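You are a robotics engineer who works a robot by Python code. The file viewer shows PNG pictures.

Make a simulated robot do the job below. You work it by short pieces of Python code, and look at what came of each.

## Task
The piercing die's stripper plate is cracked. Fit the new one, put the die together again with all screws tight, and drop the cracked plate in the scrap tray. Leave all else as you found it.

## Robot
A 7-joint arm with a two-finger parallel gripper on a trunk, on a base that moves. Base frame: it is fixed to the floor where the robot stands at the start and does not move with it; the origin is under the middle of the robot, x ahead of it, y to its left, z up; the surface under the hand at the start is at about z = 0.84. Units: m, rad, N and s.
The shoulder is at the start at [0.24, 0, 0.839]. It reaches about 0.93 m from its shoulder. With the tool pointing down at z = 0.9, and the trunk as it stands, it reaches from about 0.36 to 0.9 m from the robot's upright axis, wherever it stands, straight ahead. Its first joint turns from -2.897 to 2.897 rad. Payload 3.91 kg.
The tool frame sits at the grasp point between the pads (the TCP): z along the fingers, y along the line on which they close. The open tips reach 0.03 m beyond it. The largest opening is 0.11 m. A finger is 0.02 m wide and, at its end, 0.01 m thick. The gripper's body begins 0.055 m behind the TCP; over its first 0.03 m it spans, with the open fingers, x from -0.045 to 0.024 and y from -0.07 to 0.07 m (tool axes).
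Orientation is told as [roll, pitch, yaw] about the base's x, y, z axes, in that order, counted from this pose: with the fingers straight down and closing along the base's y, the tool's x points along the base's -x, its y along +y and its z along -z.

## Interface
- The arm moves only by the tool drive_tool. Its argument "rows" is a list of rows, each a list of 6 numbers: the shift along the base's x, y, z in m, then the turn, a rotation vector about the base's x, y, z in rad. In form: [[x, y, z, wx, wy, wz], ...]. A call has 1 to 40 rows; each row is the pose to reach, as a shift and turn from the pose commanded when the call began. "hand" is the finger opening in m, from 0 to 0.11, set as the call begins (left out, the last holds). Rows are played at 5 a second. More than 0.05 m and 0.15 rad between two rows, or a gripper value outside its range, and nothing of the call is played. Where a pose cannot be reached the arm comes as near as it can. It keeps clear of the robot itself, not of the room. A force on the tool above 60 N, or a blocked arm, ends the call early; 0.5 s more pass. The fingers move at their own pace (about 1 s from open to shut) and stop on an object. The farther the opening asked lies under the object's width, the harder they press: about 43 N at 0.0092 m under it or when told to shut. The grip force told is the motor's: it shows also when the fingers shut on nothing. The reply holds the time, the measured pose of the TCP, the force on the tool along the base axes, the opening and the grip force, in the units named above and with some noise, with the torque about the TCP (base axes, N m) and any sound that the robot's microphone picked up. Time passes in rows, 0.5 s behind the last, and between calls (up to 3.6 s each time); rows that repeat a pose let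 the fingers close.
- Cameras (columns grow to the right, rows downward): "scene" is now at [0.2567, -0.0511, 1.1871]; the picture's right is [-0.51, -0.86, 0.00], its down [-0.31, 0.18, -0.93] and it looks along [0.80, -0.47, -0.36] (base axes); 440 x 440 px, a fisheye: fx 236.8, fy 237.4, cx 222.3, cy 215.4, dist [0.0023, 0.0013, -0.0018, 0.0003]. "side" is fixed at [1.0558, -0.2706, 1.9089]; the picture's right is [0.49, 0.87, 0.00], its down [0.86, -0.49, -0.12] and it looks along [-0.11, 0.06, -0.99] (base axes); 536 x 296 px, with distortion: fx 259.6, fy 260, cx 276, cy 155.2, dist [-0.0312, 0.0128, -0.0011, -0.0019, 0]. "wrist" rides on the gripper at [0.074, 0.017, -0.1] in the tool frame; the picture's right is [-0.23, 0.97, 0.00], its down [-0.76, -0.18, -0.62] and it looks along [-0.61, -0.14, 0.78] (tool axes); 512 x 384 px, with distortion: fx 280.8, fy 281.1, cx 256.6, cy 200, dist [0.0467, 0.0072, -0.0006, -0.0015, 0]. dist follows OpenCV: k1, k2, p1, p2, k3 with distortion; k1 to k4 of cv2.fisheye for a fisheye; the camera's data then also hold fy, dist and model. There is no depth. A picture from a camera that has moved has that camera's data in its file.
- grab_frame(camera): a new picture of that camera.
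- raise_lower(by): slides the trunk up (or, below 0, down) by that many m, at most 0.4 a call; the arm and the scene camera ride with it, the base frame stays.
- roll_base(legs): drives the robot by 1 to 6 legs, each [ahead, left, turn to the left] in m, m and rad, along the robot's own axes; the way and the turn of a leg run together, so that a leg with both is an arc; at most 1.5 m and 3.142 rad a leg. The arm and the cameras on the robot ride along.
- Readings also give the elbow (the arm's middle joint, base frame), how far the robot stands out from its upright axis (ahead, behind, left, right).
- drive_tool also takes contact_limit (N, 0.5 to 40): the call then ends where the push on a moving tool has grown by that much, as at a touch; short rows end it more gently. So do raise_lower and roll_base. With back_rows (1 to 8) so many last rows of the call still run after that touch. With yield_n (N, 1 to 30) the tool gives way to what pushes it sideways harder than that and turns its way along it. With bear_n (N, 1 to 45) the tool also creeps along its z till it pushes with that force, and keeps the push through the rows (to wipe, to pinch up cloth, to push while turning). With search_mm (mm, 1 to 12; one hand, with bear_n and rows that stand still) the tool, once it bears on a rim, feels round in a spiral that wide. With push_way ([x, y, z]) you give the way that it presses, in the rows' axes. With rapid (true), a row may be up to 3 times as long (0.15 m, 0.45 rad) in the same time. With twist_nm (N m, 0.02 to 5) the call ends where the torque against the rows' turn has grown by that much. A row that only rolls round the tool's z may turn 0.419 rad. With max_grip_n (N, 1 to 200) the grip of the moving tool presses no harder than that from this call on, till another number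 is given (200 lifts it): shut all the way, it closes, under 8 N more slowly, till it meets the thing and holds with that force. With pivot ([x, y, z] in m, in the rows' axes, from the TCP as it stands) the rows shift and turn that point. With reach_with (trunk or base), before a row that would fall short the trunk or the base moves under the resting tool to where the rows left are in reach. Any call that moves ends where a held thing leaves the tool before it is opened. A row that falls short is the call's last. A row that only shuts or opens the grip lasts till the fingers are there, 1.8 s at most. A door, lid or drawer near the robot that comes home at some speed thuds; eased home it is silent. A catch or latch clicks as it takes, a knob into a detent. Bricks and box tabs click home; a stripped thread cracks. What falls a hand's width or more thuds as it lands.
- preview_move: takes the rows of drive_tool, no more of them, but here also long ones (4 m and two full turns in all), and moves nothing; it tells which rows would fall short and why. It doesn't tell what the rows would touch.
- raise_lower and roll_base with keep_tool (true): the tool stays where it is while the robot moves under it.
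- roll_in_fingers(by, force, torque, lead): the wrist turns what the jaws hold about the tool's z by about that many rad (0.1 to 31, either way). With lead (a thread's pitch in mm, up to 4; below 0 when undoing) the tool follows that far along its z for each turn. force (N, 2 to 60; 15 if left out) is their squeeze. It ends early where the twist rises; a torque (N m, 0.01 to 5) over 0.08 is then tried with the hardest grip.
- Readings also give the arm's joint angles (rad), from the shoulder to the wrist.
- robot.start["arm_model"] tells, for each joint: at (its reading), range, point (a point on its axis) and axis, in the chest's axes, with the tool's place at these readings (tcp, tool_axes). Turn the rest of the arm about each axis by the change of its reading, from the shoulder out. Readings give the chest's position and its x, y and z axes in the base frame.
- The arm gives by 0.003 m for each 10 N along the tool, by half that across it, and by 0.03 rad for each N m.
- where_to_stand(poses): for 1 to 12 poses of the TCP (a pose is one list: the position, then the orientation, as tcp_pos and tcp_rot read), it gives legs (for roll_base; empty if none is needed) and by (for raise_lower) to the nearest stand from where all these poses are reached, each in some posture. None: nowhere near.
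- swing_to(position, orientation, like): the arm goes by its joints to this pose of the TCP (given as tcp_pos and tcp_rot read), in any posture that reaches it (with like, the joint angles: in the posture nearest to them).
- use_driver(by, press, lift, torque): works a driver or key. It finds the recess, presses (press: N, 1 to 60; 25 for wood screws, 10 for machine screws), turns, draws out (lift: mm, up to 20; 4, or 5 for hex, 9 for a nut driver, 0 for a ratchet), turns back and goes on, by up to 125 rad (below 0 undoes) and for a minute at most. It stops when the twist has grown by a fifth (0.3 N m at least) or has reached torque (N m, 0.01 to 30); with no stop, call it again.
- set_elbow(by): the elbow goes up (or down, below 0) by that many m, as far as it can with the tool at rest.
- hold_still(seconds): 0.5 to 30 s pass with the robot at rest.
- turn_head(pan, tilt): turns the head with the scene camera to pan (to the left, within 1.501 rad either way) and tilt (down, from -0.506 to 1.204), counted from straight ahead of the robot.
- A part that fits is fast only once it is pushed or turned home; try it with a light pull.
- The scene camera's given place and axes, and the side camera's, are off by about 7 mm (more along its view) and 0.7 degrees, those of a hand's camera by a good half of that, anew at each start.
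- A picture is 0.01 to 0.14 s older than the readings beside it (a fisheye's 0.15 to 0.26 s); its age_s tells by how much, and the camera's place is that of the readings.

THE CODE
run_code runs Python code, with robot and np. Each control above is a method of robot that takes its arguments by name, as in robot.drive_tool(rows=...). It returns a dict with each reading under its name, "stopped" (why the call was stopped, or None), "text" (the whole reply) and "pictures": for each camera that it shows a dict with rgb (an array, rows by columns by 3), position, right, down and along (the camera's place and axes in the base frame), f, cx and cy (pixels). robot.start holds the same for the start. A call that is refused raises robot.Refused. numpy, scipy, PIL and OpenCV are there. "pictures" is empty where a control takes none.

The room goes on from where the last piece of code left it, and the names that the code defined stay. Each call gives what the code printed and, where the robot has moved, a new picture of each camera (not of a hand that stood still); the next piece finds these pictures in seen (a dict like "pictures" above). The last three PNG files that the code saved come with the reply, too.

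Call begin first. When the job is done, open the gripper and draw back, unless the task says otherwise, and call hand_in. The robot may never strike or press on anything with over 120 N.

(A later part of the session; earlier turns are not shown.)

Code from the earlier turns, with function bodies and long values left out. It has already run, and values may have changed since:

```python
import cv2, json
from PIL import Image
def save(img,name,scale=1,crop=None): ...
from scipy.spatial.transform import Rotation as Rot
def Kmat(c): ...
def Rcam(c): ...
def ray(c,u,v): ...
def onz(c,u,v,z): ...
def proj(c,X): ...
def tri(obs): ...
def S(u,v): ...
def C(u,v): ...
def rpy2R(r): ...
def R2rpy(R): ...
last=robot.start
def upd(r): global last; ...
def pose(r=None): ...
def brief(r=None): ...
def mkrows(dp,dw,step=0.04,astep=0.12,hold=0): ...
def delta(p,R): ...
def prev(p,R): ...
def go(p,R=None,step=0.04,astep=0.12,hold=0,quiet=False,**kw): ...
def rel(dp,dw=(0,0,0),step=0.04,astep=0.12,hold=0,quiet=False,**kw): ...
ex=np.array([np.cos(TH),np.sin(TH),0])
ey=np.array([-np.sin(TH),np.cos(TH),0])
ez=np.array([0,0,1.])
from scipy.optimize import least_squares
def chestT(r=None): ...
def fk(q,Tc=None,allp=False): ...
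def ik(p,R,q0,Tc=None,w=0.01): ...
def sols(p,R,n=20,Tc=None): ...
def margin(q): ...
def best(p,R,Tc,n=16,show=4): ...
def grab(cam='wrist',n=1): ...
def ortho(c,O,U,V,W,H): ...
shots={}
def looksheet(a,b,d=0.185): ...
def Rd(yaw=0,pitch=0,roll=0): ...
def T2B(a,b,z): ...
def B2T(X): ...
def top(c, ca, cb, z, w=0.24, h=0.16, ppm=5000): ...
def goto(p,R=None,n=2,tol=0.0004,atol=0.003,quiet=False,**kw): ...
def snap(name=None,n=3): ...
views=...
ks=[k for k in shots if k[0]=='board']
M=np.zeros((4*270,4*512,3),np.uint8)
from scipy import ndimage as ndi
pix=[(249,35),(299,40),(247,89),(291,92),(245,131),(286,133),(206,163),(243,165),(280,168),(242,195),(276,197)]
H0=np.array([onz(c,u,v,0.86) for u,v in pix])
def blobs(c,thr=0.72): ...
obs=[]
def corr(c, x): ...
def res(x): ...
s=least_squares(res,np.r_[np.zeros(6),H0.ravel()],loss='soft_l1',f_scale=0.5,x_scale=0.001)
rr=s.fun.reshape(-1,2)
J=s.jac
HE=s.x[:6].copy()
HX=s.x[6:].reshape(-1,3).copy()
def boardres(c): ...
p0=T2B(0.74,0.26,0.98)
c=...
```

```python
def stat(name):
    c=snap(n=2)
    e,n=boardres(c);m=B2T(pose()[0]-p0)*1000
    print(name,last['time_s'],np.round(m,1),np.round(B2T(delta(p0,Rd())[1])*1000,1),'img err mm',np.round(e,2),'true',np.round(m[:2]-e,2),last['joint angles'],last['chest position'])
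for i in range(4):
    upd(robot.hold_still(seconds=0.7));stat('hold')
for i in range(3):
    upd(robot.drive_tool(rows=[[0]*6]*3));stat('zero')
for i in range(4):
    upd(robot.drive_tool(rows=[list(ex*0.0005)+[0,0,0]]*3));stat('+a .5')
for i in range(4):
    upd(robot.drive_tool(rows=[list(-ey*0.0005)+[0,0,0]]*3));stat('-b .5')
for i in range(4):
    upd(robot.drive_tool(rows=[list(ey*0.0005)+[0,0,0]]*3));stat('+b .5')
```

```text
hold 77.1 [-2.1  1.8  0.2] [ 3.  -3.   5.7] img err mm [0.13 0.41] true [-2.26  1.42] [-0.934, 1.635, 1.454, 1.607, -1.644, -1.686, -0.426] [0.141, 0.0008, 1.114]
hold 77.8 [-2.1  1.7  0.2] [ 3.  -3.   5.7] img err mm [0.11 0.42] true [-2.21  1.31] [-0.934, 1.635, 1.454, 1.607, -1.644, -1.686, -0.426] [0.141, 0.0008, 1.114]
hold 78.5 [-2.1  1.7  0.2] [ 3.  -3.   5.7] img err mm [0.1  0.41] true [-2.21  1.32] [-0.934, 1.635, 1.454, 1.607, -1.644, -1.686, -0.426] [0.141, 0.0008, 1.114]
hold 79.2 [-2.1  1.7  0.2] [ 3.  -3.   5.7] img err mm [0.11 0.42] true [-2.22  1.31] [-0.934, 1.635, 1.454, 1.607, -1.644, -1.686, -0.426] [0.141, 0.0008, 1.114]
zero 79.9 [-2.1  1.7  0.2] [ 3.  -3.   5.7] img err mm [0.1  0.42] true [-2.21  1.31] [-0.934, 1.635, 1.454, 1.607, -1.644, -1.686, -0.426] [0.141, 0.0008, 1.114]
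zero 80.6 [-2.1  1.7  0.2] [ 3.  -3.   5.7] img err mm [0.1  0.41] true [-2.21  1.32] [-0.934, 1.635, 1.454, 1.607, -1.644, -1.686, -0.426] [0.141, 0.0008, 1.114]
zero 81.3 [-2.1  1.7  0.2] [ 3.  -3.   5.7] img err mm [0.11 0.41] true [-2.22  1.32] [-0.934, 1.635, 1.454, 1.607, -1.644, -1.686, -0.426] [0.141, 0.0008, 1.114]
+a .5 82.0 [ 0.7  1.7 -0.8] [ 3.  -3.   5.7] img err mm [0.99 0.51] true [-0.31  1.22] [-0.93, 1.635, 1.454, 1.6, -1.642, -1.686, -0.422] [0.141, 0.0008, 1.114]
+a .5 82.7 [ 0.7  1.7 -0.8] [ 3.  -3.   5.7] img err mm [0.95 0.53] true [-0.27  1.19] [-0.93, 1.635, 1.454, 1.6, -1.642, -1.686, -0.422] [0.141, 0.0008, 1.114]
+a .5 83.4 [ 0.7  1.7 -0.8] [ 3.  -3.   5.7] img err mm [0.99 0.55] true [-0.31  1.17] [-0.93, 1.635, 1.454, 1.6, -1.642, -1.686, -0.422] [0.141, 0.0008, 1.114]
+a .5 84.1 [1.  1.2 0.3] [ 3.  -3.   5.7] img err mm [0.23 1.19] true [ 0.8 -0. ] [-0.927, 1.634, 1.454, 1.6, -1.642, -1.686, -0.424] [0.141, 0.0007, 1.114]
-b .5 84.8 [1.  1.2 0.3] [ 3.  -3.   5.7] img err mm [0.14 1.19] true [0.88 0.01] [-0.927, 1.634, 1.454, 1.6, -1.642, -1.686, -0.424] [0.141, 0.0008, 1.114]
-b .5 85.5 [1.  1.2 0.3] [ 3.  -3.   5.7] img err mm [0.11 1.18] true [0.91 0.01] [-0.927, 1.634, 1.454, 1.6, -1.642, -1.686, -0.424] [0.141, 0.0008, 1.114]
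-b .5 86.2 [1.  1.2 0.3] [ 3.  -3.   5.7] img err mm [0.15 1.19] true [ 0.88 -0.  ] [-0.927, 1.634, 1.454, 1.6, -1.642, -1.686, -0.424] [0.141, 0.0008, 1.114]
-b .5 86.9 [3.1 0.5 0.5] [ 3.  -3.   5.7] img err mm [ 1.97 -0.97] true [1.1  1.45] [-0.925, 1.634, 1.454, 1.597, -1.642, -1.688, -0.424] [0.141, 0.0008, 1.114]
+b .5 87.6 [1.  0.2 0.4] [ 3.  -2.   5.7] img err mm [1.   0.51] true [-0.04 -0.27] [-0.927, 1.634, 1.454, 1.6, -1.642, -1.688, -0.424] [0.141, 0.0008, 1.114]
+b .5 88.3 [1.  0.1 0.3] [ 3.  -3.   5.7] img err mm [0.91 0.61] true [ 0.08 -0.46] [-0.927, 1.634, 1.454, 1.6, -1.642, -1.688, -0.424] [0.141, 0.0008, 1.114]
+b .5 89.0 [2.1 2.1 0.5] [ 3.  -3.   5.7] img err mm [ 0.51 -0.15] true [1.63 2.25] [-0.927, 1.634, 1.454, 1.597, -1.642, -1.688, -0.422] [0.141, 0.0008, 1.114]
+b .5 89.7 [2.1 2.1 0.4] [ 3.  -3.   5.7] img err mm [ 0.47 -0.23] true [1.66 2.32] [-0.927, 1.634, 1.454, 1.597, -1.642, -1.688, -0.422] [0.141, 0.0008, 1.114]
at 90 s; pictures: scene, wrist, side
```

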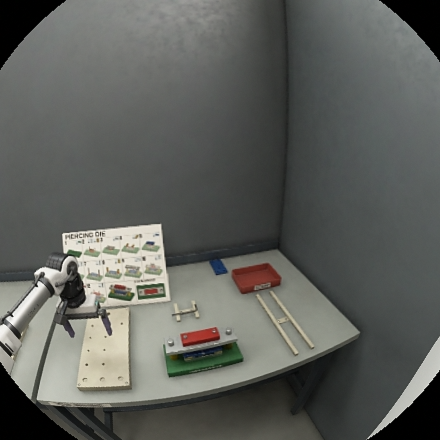

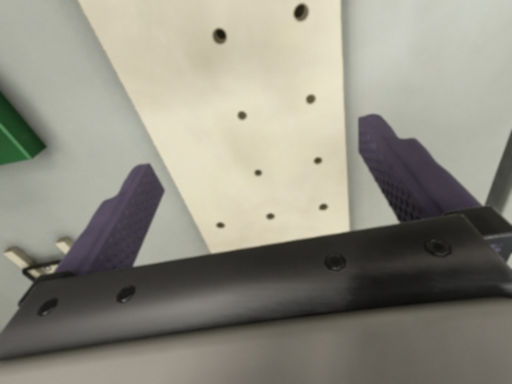

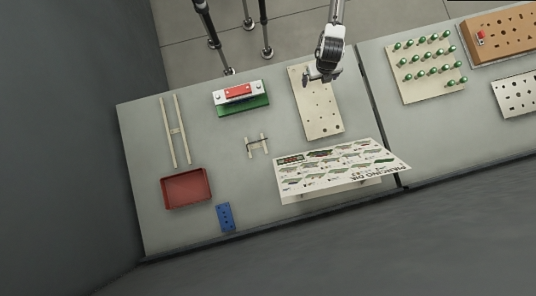

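```python
def boardpos(c,full=False):
    cc=corr(c,HE);B=blobs(c);pp=proj(cc,HX);X=[];U=[]
    for j,p_ in enumerate(pp):
        d=np.linalg.norm(B[:,:2]-p_,axis=1)
        if d.min()<4: X.append(HX[j]);U.append(B[d.argmin(),:2])
    X=np.array(X);U=np.array(U)
    s=least_squares(lambda t:(proj(cc,X-t)-U).ravel(),np.zeros(3),x_scale=1e-3,diff_step=None)
    return s.x,np.std(s.fun)
cmd=np.zeros(3)
def stat(name):
    c=snap(n=2)
    t,e=boardpos(c);m=B2T(pose()[0]-p0)*1000
    f=B2T(fk(last['joint angles'])[:3,3]-p0)*1000
    print(name,'cmd',np.round(cmd*1000,1),'read',np.round(m,1),'seen',np.round(m+B2T(t)*1000,2),'%.2f'%e,'fk',np.round(f,1),np.round(B2T(delta(p0,Rd())[1])*1000,1),last['joint angles'])
stat('0')
for d in [(1,0,0)]*6+[(0,1,0)]*6+[(0,0,1)]*4+[(-1,-1,-1)]*6:
    d=np.array(d)*0.0005;cmd+=d
    upd(robot.drive_tool(rows=[list(T2B(*d))+[0,0,0]]*4));stat('')
```

```text
0 cmd [0. 0. 0.] read [2.1 2.1 0.4] seen [1.29 2.37 1.04] 0.09 fk [ 2.   2.6 -0.6] [ 3.  -3.   5.7] [-0.927, 1.634, 1.454, 1.597, -1.642, -1.688, -0.422]
 cmd [0.5 0.  0. ] read [2.1 2.1 0.5] seen [1.28 2.37 1.04] 0.10 fk [ 2.   2.6 -0.6] [ 3.  -3.   5.7] [-0.927, 1.634, 1.454, 1.597, -1.642, -1.688, -0.422]
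 cmd [1. 0. 0.] read [ 1.8  0.3 -0.2] seen [1.8  0.46 0.34] 0.13 fk [ 3.   3.  -0.5] [ 3.  -3.   5.7] [-0.925, 1.634, 1.454, 1.593, -1.641, -1.688, -0.422]
 cmd [1.5 0.  0. ] read [ 1.8  0.3 -0.2] seen [1.87 0.48 0.36] 0.13 fk [ 3.   3.  -0.5] [ 3.  -3.   5.7] [-0.925, 1.634, 1.454, 1.593, -1.641, -1.688, -0.422]
 cmd [2. 0. 0.] read [ 3.6  2.6 -0.4] seen [ 2.46  2.88 -0.06] 0.12 fk [ 4.   2.5 -0.4] [ 3.  -3.   5.7] [-0.922, 1.634, 1.454, 1.59, -1.641, -1.688, -0.421]
 cmd [2.5 0.  0. ] read [ 3.6  2.6 -0.4] seen [2.06 2.9  1.34] 0.82 fk [ 4.   2.5 -0.4] [ 3.  -3.   5.7] [-0.922, 1.634, 1.454, 1.59, -1.641, -1.688, -0.421]
 cmd [3. 0. 0.] read [ 4.8  1.7 -0.3] seen [ 4.23  2.24 -0.65] 0.12 fk [ 5.3  2.  -0.3] [ 3.  -3.   5.7] [-0.918, 1.634, 1.454, 1.585, -1.641, -1.688, -0.417]
 cmd [3.  0.5 0. ] read [2.5 2.  0.6] seen [2.81 2.55 1.21] 0.08 fk [4.5 2.9 0.4] [ 3.  -3.   5.7] [-0.922, 1.634, 1.452, 1.588, -1.641, -1.688, -0.419]
 cmd [3. 1. 0.] read [2.5 2.  0.6] seen [2.87 2.47 1.13] 0.08 fk [ 4.2  3.1 -0.4] [ 3.  -3.   5.7] [-0.922, 1.634, 1.454, 1.588, -1.641, -1.688, -0.419]
 cmd [3.  1.5 0. ] read [3.6 3.2 1.6] seen [3.77 3.74 1.57] 0.10 fk [4.6 3.9 0.5] [ 3.  -3.   5.7] [-0.922, 1.634, 1.452, 1.585, -1.641, -1.689, -0.415]
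 cmd [3. 2. 0.] read [4.6 3.8 1.1] seen [3.96 4.77 1.29] 0.11 fk [5.1 5.2 0.5] [ 3.  -3.   5.7] [-0.922, 1.634, 1.452, 1.581, -1.641, -1.689, -0.412]
 cmd [3.  2.5 0. ] read [4.6 3.8 1.1] seen [4.05 4.76 1.31] 0.11 fk [4.8 4.6 0.5] [ 3.  -3.   5.7] [-0.922, 1.634, 1.452, 1.583, -1.641, -1.689, -0.412]
 cmd [3. 3. 0.] read [3.8 5.5 1.4] seen [4.24 5.84 2.58] 0.09 fk [4.1 3.  0.3] [ 3.  -3.   5.7] [-0.923, 1.641, 1.466, 1.583, -1.648, -1.676, -0.412]
 cmd [3.  3.  0.5] read [3.9 5.4 1.7] seen [4.26 5.5  2.87] 0.10 fk [4.1 3.  0.4] [ 3.  -3.   5.7] [-0.923, 1.641, 1.466, 1.583, -1.648, -1.676, -0.412]
 cmd [3. 3. 1.] read [3.6 5.3 1.2] seen [4.81 5.29 2.07] 0.12 fk [4.5 4.  1.7] [ 3.  -3.   5.7] [-0.923, 1.642, 1.464, 1.58, -1.648, -1.677, -0.408]
 cmd [3.  3.  1.5] read [3.6 5.3 1.2] seen [4.82 5.25 2.04] 0.12 fk [4.5 4.  1.7] [ 3.  -3.   5.7] [-0.923, 1.642, 1.464, 1.58, -1.648, -1.677, -0.408]
 cmd [3. 3. 2.] read [3.9 3.6 2.4] seen [3.49 3.47 2.1 ] 0.11 fk [4.  3.2 2.8] [ 3.  -2.   5.7] [-0.923, 1.644, 1.463, 1.583, -1.649, -1.679, -0.412]
 cmd [2.5 2.5 1.5] read [3.8 5.4 1.8] seen [3.19 6.01 2.9 ] 0.13 fk [4.5 4.  1.7] [ 3.  -3.   5.7] [-0.923, 1.642, 1.464, 1.58, -1.648, -1.677, -0.408]
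 cmd [2. 2. 1.] read [3.6 3.6 1.4] seen [2.58 4.61 1.4 ] 0.10 fk [4.  2.4 1.5] [ 3.  -3.   5.7] [-0.923, 1.642, 1.464, 1.585, -1.648, -1.677, -0.412]
 cmd [1.5 1.5 0.5] read [3.7 3.6 1.4] seen [2.64 4.58 1.38] 0.10 fk [4.  2.4 1.5] [ 3.  -3.   5.7] [-0.923, 1.642, 1.464, 1.585, -1.648, -1.677, -0.412]
 cmd [1. 1. 0.] read [2.3 3.  1.1] seen [2.07 4.08 1.75] 0.10 fk [2.7 3.1 1. ] [ 3.  -3.   5.7] [-0.927, 1.641, 1.464, 1.59, -1.646, -1.677, -0.415]
 cmd [ 0.5  0.5 -0.5] read [ 2.7  2.4 -0.3] seen [2.6  2.46 0.78] 0.19 fk [2.2 1.2 0.2] [ 3.  -3.   5.7] [-0.927, 1.639, 1.464, 1.595, -1.646, -1.676, -0.421]
 cmd [ 0.  0. -1.] read [ 2.9  1.6 -0.6] seen [2.39 1.6  0.22] 0.09 fk [ 1.8  0.3 -0.6] [ 3.  -3.   5.7] [-0.927, 1.637, 1.464, 1.597, -1.646, -1.676, -0.422]
at 110 s; pictures: scene, wrist, side
```

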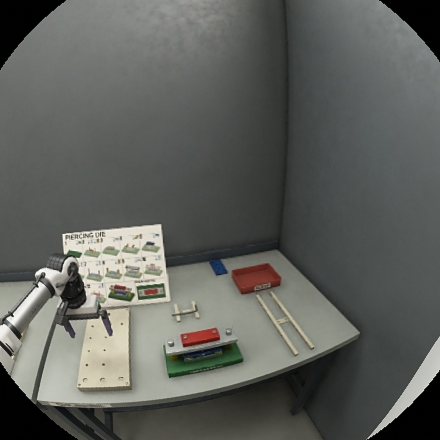

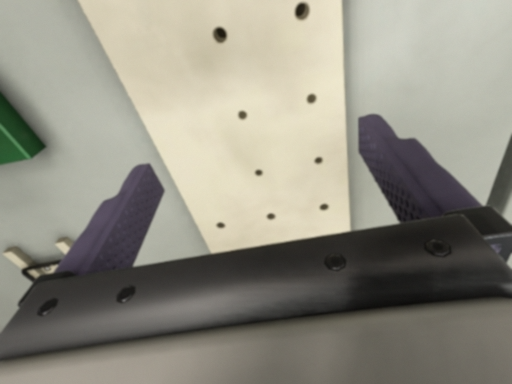

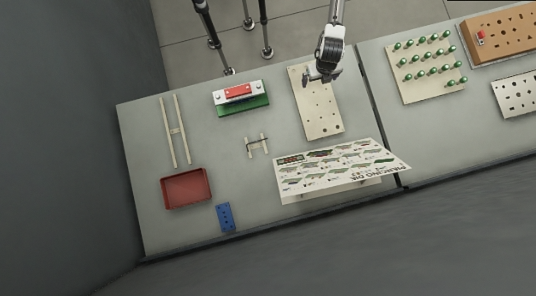

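```python
def view(name,a,b,z,yaw=0,pitch=0,roll=0,quiet=True):
    p=T2B(a,b,z);R=Rd(yaw,pitch,roll)
    t=prev(p,R)
    if 'every row' not in t: print(name,t);return None
    go(p,R,hold=3,quiet=quiet)
    c=corr(snap(n=3),HE);shots[name]=c
    return c
def up(c,name,scale=3,crop=(0,0,512,270)):
    x0,y0,x1,y1=crop
    save(c['rgb'][y0:y1,x0:x1][::-1,::-1].copy(),name,scale)
go(T2B(0.74,0.26,1.05),Rd(),quiet=True)
view(('die',0),0.69,-0.047,1.03)
view(('die',1),0.66,-0.047,1.03,0.7)
view(('die',2),0.66,-0.047,1.03,-0.9)
view(('die',3),0.70,-0.047,1.04,-1.7)
view(('die',4),0.70,-0.047,1.04,-2.9) or view(('die',4),0.70,-0.047,1.04,-2.5)
view(('die',5),0.70,-0.047,1.04,-1.3)
view(('die',6),0.64,-0.047,1.02,0,-0.3)
for p,pi in [((0.59,-0.047,0.93),-0.6),((0.60,-0.047,0.95),-0.5)]:
    print(prev(T2B(*p),Rd(0,pi)))
up(shots[('die',4)],'a.png');up(shots[('die',3)],'b.png');up(shots[('die',6)],'c.png')
```

```text
would fall short: row 3 (row 3: joint 4 at its end (1 is at the shoulder); short by 0.01 m and 0.035 rad; the last pose is in reach with the trunk moved by 0.05 m; with reach_with the robot looks for a place from which the rows are in reach)
every row is in reach
at 130 s; pictures: scene, wrist, side, a.png, b.png, c.png
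```

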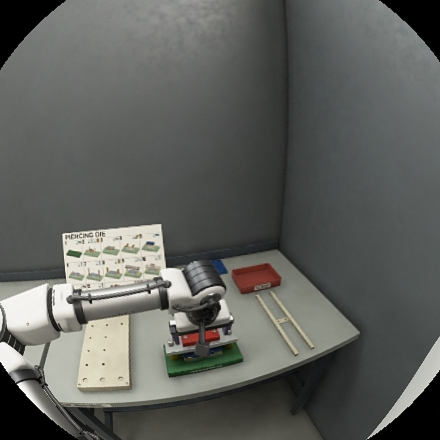

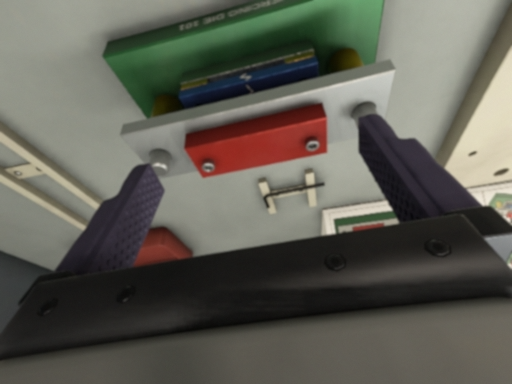

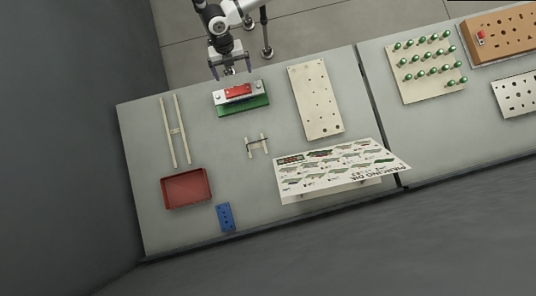

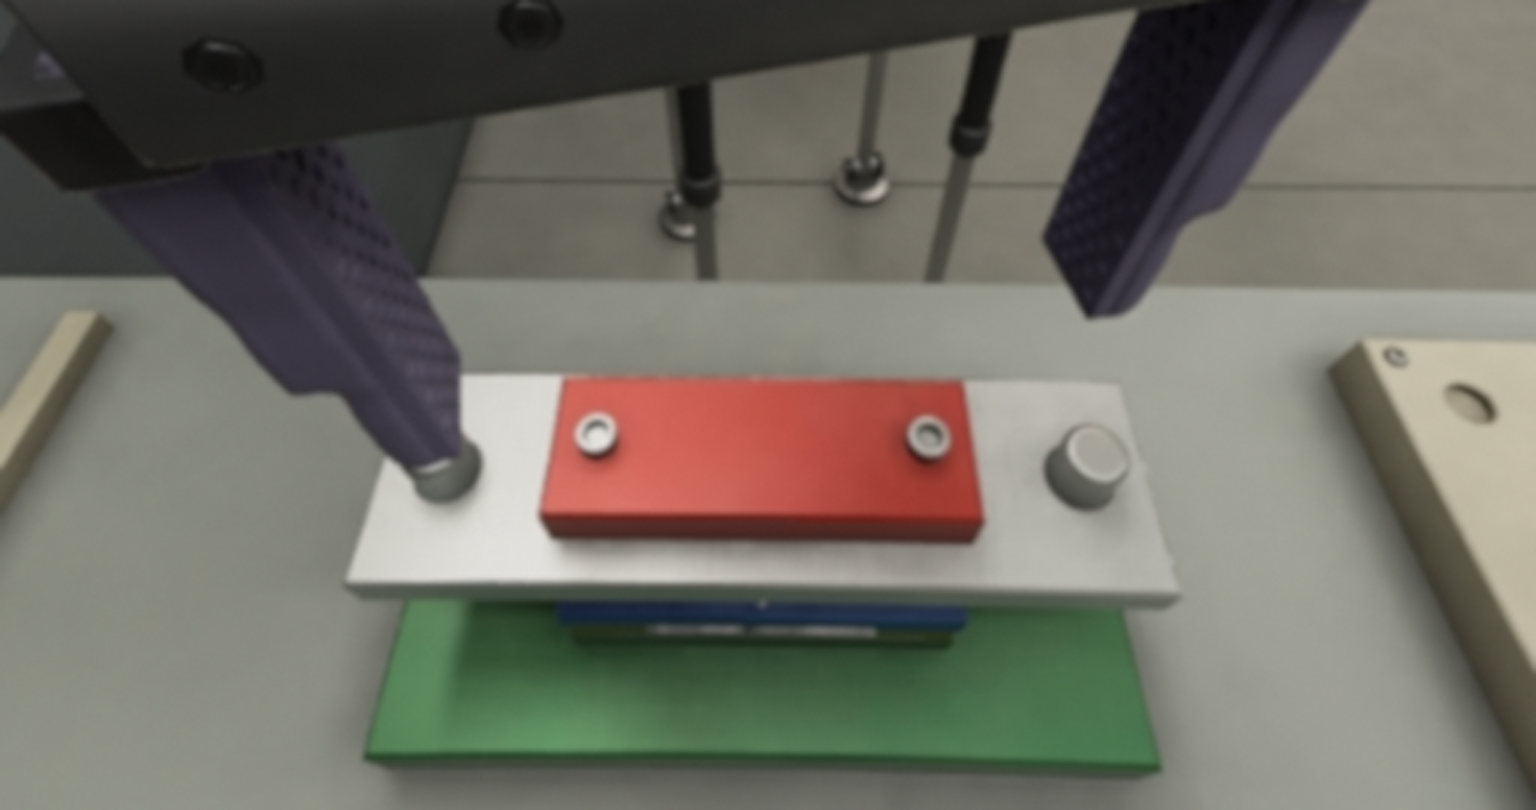

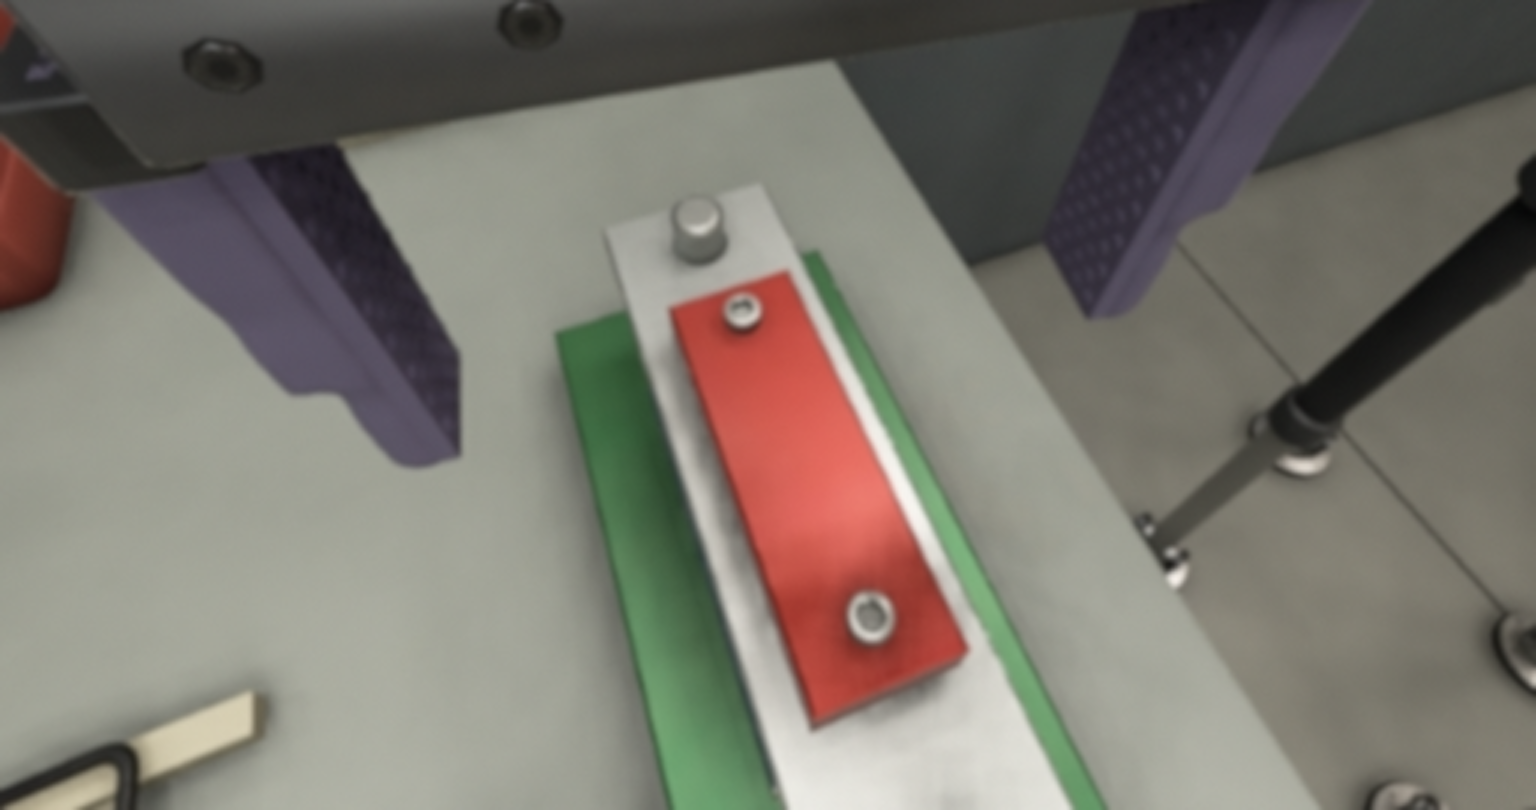

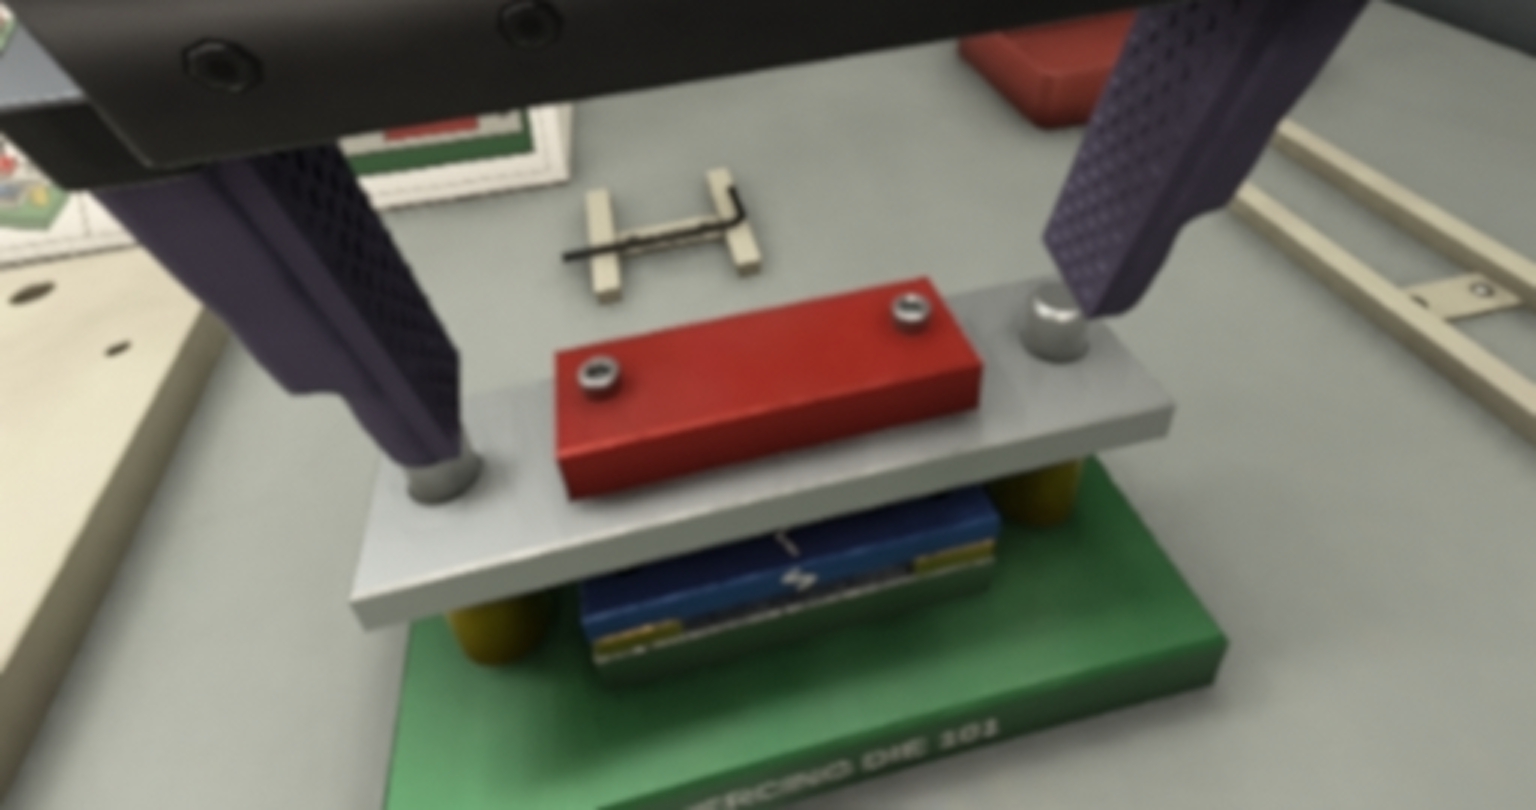

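```python
go(T2B(0.595,-0.047,1.0),Rd(0,-0.4),quiet=True)
c=view(('die',7),0.595,-0.047,0.945,0,-0.5,quiet=False)
print(last['joint angles'],last['elbow'])
up(c,'a.png')
print(prev(T2B(0.60,-0.047,0.915),Rd(0,-0.5)))
```

```text
t 131.6 pos [0.5664, -0.1926, 0.9435] rot [-0.001, -0.498, -0.243] F [0.1, 0.0, -0.3] T [0.01, 0.0, -0.03] w 0.1098 g 0.1 stop None
[-0.628, 1.824, 1.613, 2.522, -1.182, -1.398, -1.735] [0.5433, 0.1793, 1.205]
every row is in reach
at 132 s; pictures: scene, wrist, side, a.png
```

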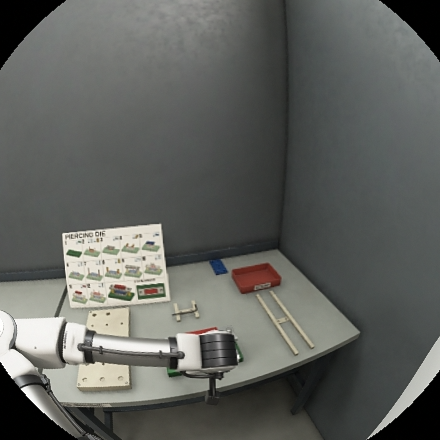

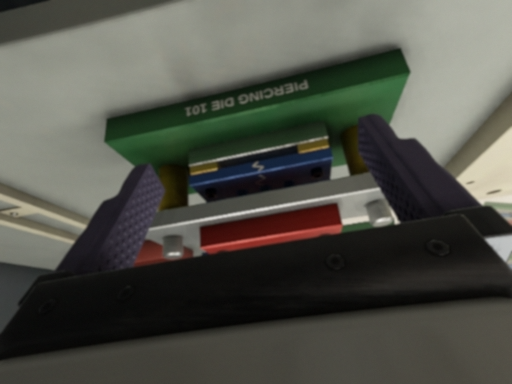

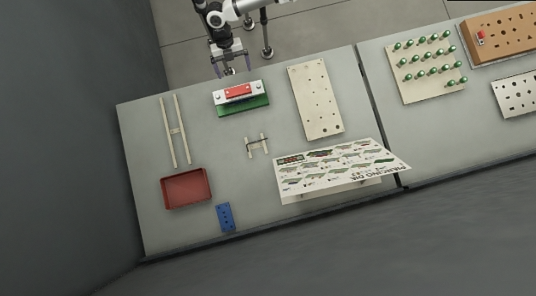

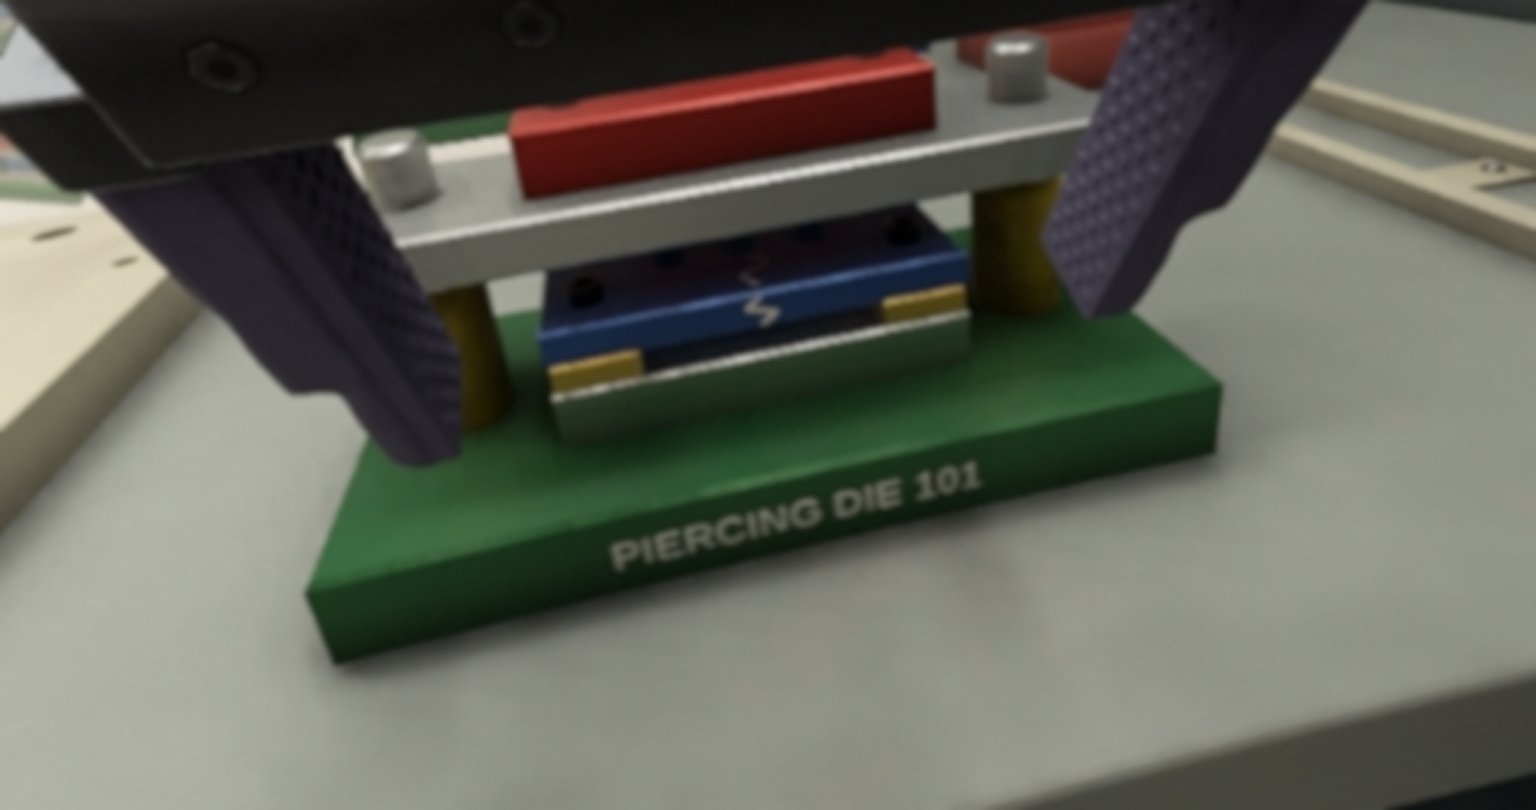

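```python
c=view(('die',8),0.60,-0.047,0.912,0,-0.45,quiet=False)
c=corr(snap(n=8),HE);shots[('die',8)]=c
def gam(img,g=0.55): return (255*(img/255.)**g).astype(np.uint8)
d=dict(c);d['rgb']=gam(c['rgb'])
up(d,'a.png',5,(110,100,410,270))
im=ortho(d,T2B(0.695,-0.047+0.12,0.96),-ey*0.24,-ez*0.13,1440,780);Image.fromarray(im).save('b.png')
```

```text
t 132.5 pos [0.5702, -0.1944, 0.913] rot [0.0, -0.451, -0.254] F [-0.1, -0.2, 0.3] T [0.02, -0.02, -0.01] w 0.1098 g 0.1 stop None
at 133 s; pictures: scene, wrist, side, a.png, b.png
```

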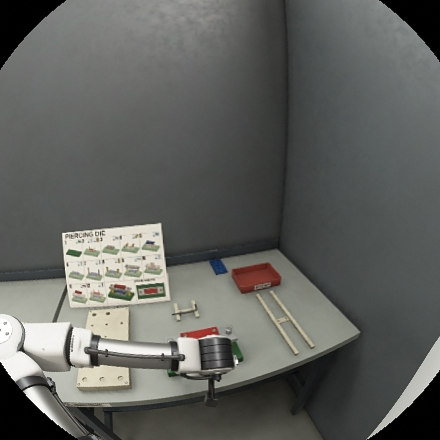

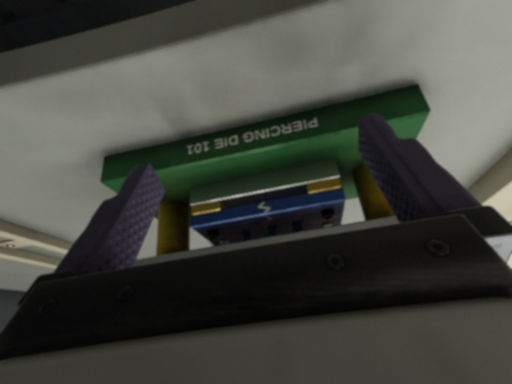

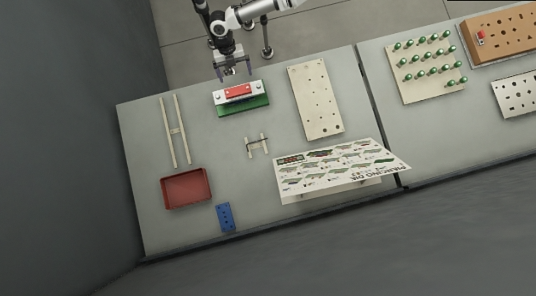

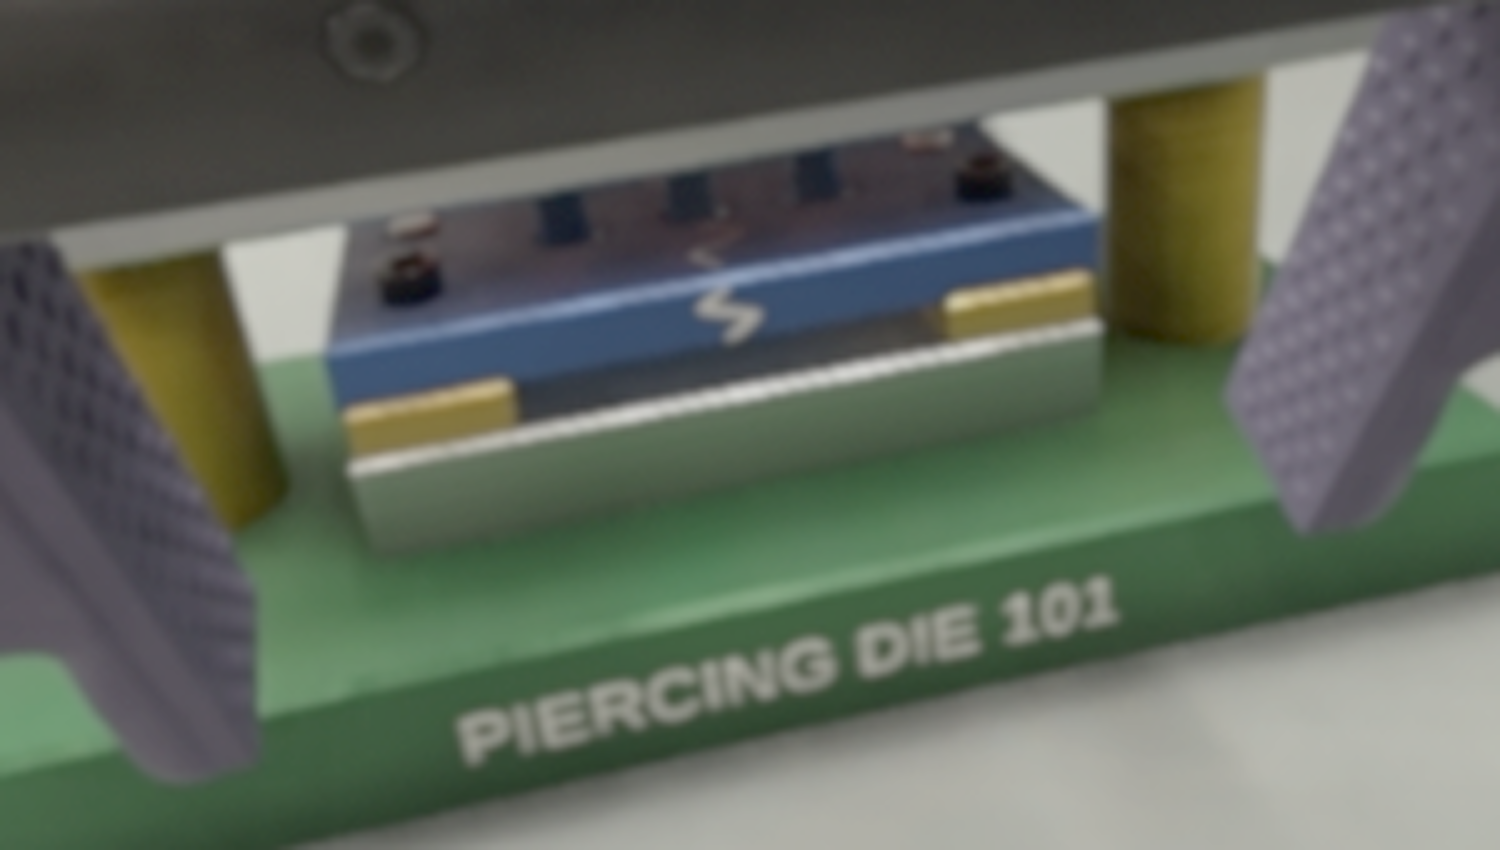

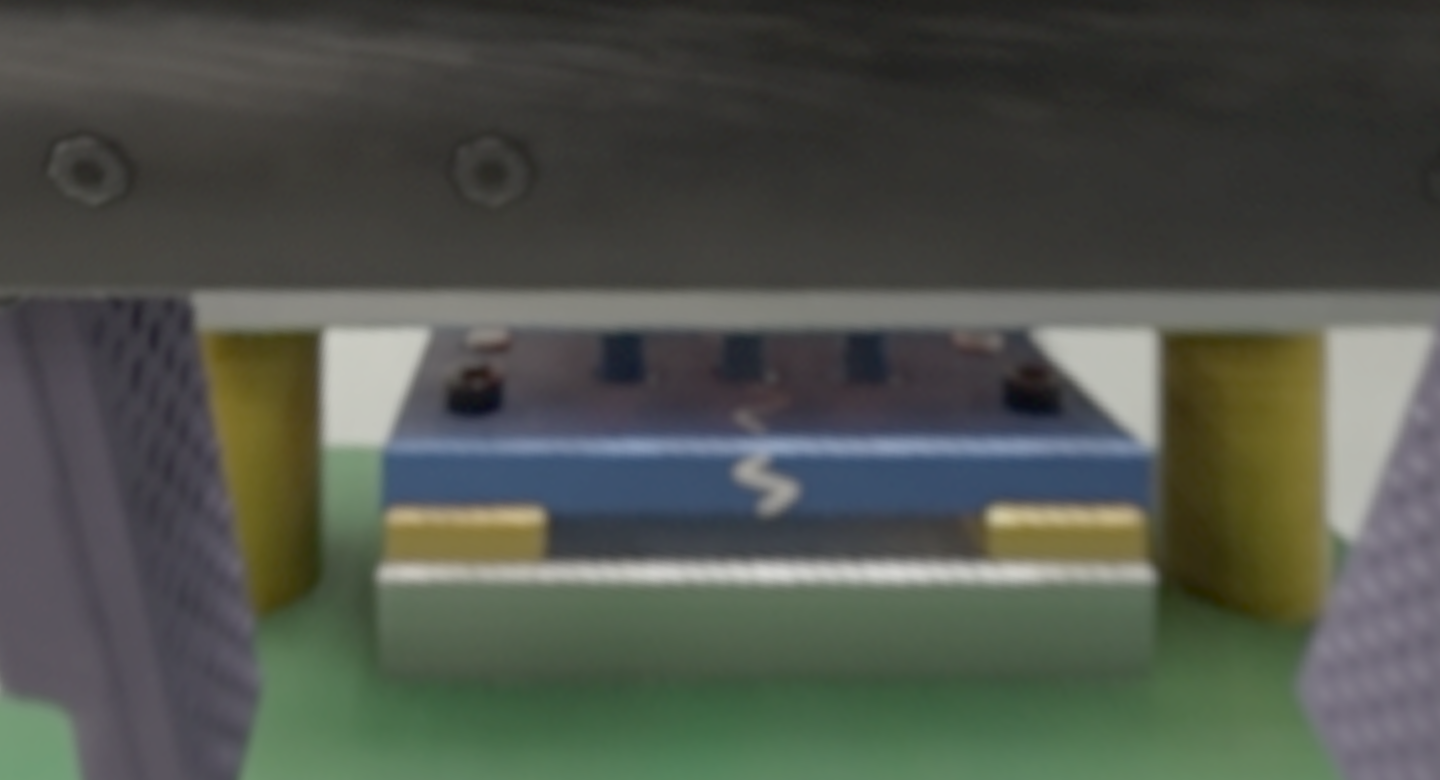

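```python
go(T2B(0.595,-0.047,1.02),Rd(0,-0.35),quiet=True)
go(T2B(0.66,-0.047,1.05),Rd(),hold=1)
def U(k,X,Y,scale=3,crop=(0,0,512,270)):
    c=shots[k] if not isinstance(k,dict) else k
    return (c,crop[2]-1-((X+.5)/scale-.5),crop[3]-1-((Y+.5)/scale-.5))
d3,d4,d6,d7=[('die',i) for i in (3,4,6,7)]
pts_={'hold BR':[U(d4,347,580),U(d3,605,230)],'hold FL':[U(d4,1119,385),U(d6,351,599)],'hold FR':[U(d6,1174,402),U(d3,762,183)],
'red BR':[U(d4,541,514),U(d6,928,278),U(d3,670,307)],'red BL':[U(d4,983,520),U(d6,556,352),U(d3,812,724)],'red FL':[U(d4,962,381),U(d6,560,452),U(d3,968,650),U(d7,511,135)],'red FR':[U(d4,563,379),U(d6,981,364),U(d3,789,270),U(d7,934,68)],
'scr R':[U(d4,596,432),U(d6,910,306),U(d3,742,309)],'scr L':[U(d4,928,437),U(d6,598,371),U(d3,871,615)],
'base BR':[U(d4,364,755),U(d3,556,333)],'base FR':[U(d6,1227,642),U(d3,818,251),U(d7,1221,382)],'base FR bot':[U(d6,1212,683),U(d7,1216,452)],
'blue FL':[U(d7,540,335),U(d6,581,617)],'blue FR':[U(d7,968,250),U(d6,998,519)],
'pil R':[U(d3,698,216),U(d6,1056,297),U(d7,1016,40)],'pil L':[U(d4,1097,451),U(d7,393,142)]}
for k,v in pts_.items():
    X,e=tri(v);print(k,B2T(X),e)
```

```text
t 134.9 pos [0.6283, -0.2086, 1.0505] rot [0.0, -0.002, -0.249] F [0.0, 0.5, 0.2] T [-0.01, -0.04, -0.05] w 0.1098 g 0.1 stop None
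hold BR [ 0.7196 -0.1445  0.9338] [array([0.1, 0.2]), array([ 0.1, -0.1])]
hold FL [0.6646 0.0505 0.9279] [array([ 0.7, -0.1]), array([ 0.9, -0. ])]
hold FR [ 0.6649 -0.149   0.9285] [array([-0.2,  0.2]), array([-0.1, -0.2])]
red BR [ 0.7089 -0.1002  0.9466] [array([ 2.2, -0.1]), array([0.5, 0.6]), array([-1.2, -1.3])]
red BL [0.7094 0.0023 0.9466] [array([ 1.3, -1.1]), array([0.8, 0.5]), array([-1.6, -0.1])]
red FL [0.6744 0.0013 0.9466] [array([ 2.4, -0.7]), array([ 0.1, -0.7]), array([-0.1, -0.1]), array([2.6, 0.8])]
red FR [ 0.674  -0.1011  0.9456] [array([1.8, 0.3]), array([-0.9, -0.4]), array([-0.3, -1. ]), array([1.7, 0.2])]
scr R [ 0.6919 -0.0886  0.9535] [array([1.7, 0. ]), array([0.3, 0.6]), array([-1. , -1.3])]
scr L [ 0.6918 -0.0094  0.9533] [array([1.5, 0.2]), array([0. , 0.6]), array([-0.9, -1.8])]
base BR [ 0.7463 -0.155   0.8694] [array([0.1, 0.3]), array([ 0.1, -0.2])]
base FR [ 0.6376 -0.1591  0.8634] [array([-0.7,  0.3]), array([-0.1,  0.3]), array([ 1.3, -0.6])]
base FR bot [ 0.6375 -0.1598  0.842 ] [array([-1. , -0.1]), array([ 1.1, -0.1])]
blue FL [0.666  0.0045 0.8977] [array([ 2. , -0.4]), array([-1.9,  0.6])]
blue FR [ 0.6629 -0.1044  0.8998] [array([ 1.4, -0.3]), array([-1.4,  0.1])]
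pil R [ 0.6924 -0.1314  0.9442] [array([ 0.3, -0.1]), array([-1.6, -0.6]), array([1.4, 0.2])]
pil L [0.6914 0.0316 0.9446] [array([ 3. , -0.8]), array([3.3, 0.6])]
at 135 s; pictures: scene, wrist, side
```

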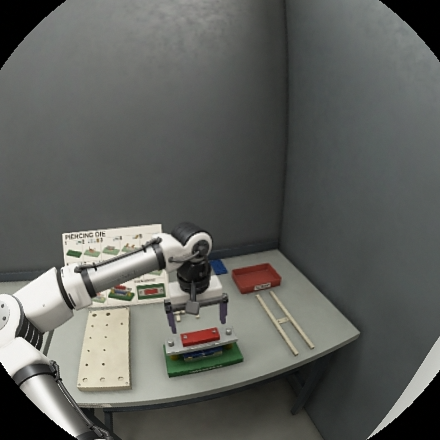

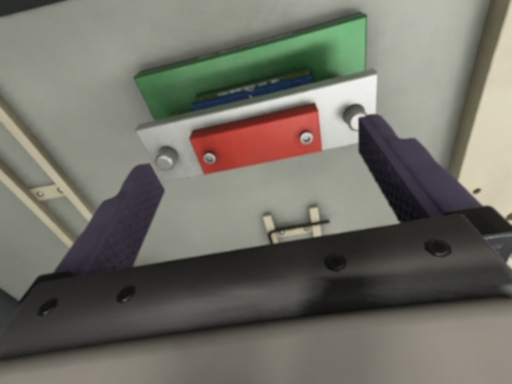

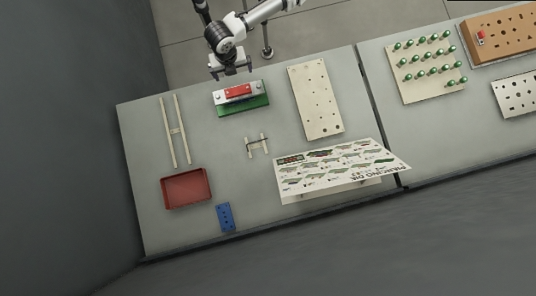

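```python
# camera in the tool frame (nominal), averaged over the shots
acc=[]
for k,c in shots.items():
    if 'raw' in c and 'tcp' in c:
        p,R=c['tcp'];acc.append(np.r_[R.T@(np.array(c['raw']['position'])-p),(R.T@Rcam(c['raw'])).ravel()])
acc=np.array(acc);m=acc.mean(0);print(m,acc.std(0))
CT=m[:3];u_,s_,vt=np.linalg.svd(m[3:].reshape(3,3));CR=u_@vt
def toolcam(c,he=None):
    d=dict(c);d.pop('raw',None);d['position']=CT;d['right'],d['down'],d['along']=CR.T
    return corr(d,HE if he is None else he)
c=corr(snap(n=6),HE);shots[('die',9)]=c
tips=[[sx*0.01,sy*0.0549,0.03] for sy in (-1,1) for sx in (1,-1)]
print(proj(toolcam(c),tips),proj(toolcam(c,np.zeros(6)),tips))
def zoom(c,cx,cy,r,sc,marks=(),lines=(),g=1):
    img=c['rgb'];
    if g!=1: img=gam(img,g)
    rx,ry=(r,r) if np.isscalar(r) else r
    A=np.array([[1/sc,0,cx-rx],[0,1/sc,cy-ry]],float)
    im=cv2.warpAffine(img,A,(int(2*rx*sc),int(2*ry*sc)),flags=cv2.INTER_CUBIC|cv2.WARP_INVERSE_MAP)
    f=lambda p:(np.array(p)-[cx-rx,cy-ry])*sc
    for p in marks: cv2.drawMarker(im,tuple(int(round(x)) for x in f(p)),(255,0,255),cv2.MARKER_CROSS,12,1)
    for L in lines: cv2.polylines(im,[np.round(f(L)*16).astype(np.int32)],False,(255,0,255),1,cv2.LINE_AA,4)
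    return im
mk=proj(toolcam(c),tips)
Image.fromarray(np.hstack([zoom(c,150,180,35,10,mk,g=.7),zoom(c,370,140,35,10,mk,g=.7)])).save('a.png')
```

```text
[ 0.074   0.0174 -0.1    -0.2273 -0.7616 -0.6069  0.9738 -0.1778 -0.1417 -0.     -0.6232  0.782 ] [0.0008 0.001  0.001  0.0016 0.0008 0.0011 0.0004 0.0014 0.0014 0.0011 0.001  0.0008]
[[151.0955 159.8447]
 [166.7653 188.5995]
 [356.3708 115.2279]
 [356.5548 150.539 ]] [[151.6521 163.3777]
 [167.6509 192.6419]
 [363.6686 118.0993]
 [363.3001 154.3364]]
at 135 s; pictures: a.png
```

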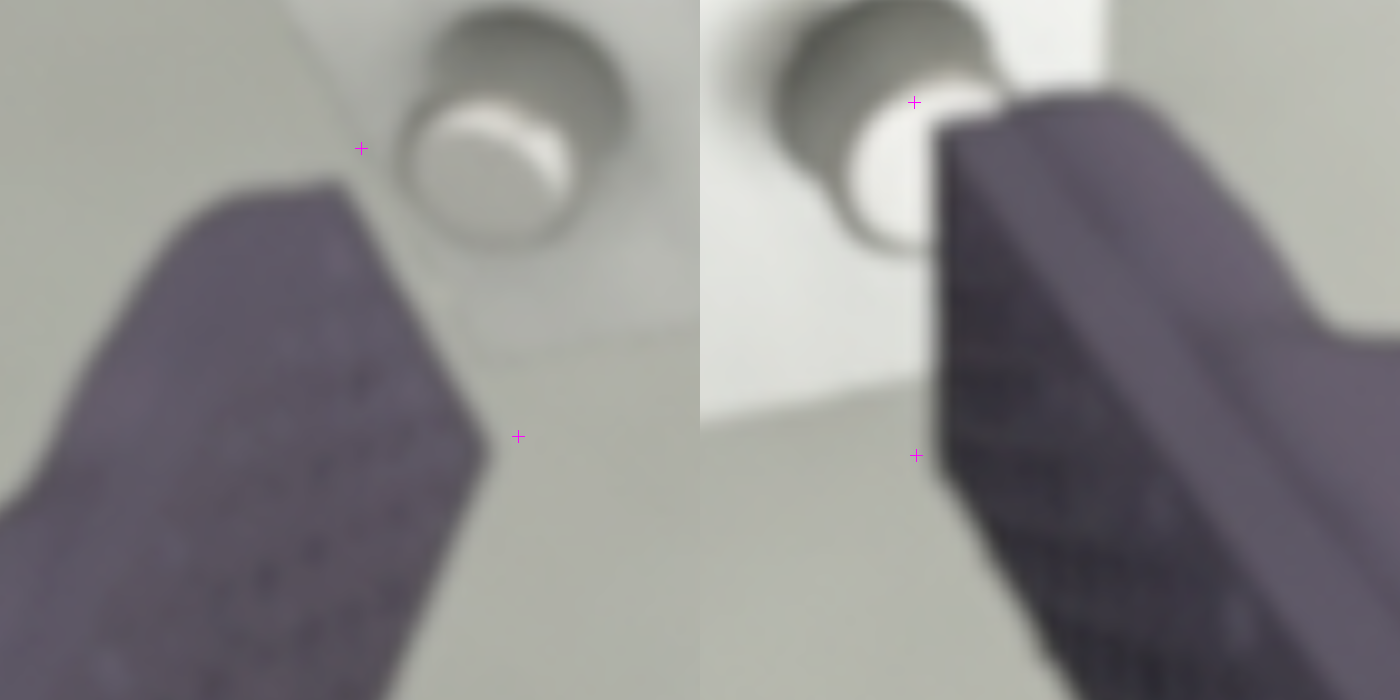

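```python
for k,c in shots.items():
    if 'raw' in c and 'tcp' in c:
        p,R=c['tcp'];print(k,np.round((R.T@(np.array(c['raw']['position'])-p)-CT)*1000,1),np.round(Rot.from_matrix((R.T@Rcam(c['raw']))@CR.T).as_rotvec()*1000,1),c['age_s'])
for i in range(4):
    r=rel(T2B(0.003,0,0),hold=3,quiet=True);p,R=pose();c=r['pictures']['wrist'];c2=robot.grab_frame(camera='wrist')['pictures']['wrist']
    r3=upd(robot.hold_still(seconds=0.5));c3=robot.grab_frame(camera='wrist')['pictures']['wrist']
    print(p,np.round((R.T@(c['position']-p)-CT)*1000,1),np.round((R.T@(c2['position']-p)-CT)*1000,1),pose()[0],np.round((R.T@(c3['position']-pose()[0])-CT)*1000,1),r['time_s'])
```

```text
('board', 0) [ 1.2 -0.4  0.3] [ 0.5 -1.1  1.8] 0.093
('board', 1) [-1.5  1.7  0.3] [-0.1 -1.1 -0.3] 0.079
('board', 2) [0.5 0.6 1.9] [-0.5  1.5 -2.4] 0.093
('board', 3) [ 1.2 -1.2  0. ] [-1.6 -0.7 -0.7] 0.084
('board', 4) [ 0.1 -1.2  0.3] [ 0.4 -0.6  1. ] 0.074
('board', 5) [-1.4 -2.6  1.9] [-3.3  1.2  0.2] 0.099
('board', 6) [1.  0.3 1.1] [ 0.6 -0.3  1.3] 0.084
('board', 7) [ 0.1  0.9 -1.5] [ 1.6  0.4 -1.2] 0.103
('board', 8) [-0.7 -0.3 -0.5] [ 0.8 -0.5 -2.8] 0.08
('board', 9) [ 0.1  0.6 -2.1] [-0.1 -0.3 -0.2] 0.09
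('board', 10) [0.1 0.6 0.7] [-1.7 -2.4  0. ] 0.082
('board', 11) [-1.6  0.3 -1.1] [-1.5 -0.5 -0.8] 0.102
('board', 12) [ 0.5 -0.3 -0.8] [ 0.1 -0.5 -1.8] 0.093
('board', 13) [ 0.1  1.8 -1.3] [ 1.5 -1.8  1.4] 0.075
('die', 0) [-0.3  0.3 -0.1] [ 0.5  1.2 -1.8] 0.084
('die', 1) [0.1 0.8 0.9] [ 0.1 -1.8 -1.9] 0.075
('die', 2) [ 1.  -0.3 -0.1] [-0.   3.3  0.8] 0.093
('die', 3) [-0.9  0.5 -0.4] [0.8 1.8 3.6] 0.083
('die', 4) [-0.6 -1.9  1. ] [ 0.4  0.8 -0.1] 0.103
('die', 5) [ 0.6 -0.6 -1.1] [-0.4  0.2  2.8] 0.088
('die', 6) [0.3 0.1 0.8] [ 0.8 -0.1 -1.8] 0.074
('die', 7) [-0.6 -0.5 -0.5] [0.4 1.8 0.8] 0.098
('die', 8) [0.8 1.  0.2] [ 0.8 -0.5  2.2] 0.094
('die', 9) [-0.5  0.9  0.7] [ 2.6  2.  -1. ] 0.1
Traceback (most recent call last):
  File "code23", line 6, in <module>
    r=rel(T2B(0.003,0,0),hold=3,quiet=True);p,R=pose();c=r['pictures']['wrist'];c2=robot.grab_frame(camera='wrist')['pictures']['wrist']
                                                         ~~~~~~~~~~~~~^^^^^^^^^
KeyError: 'wrist'
at 136 s; pictures: scene, wrist, side
```

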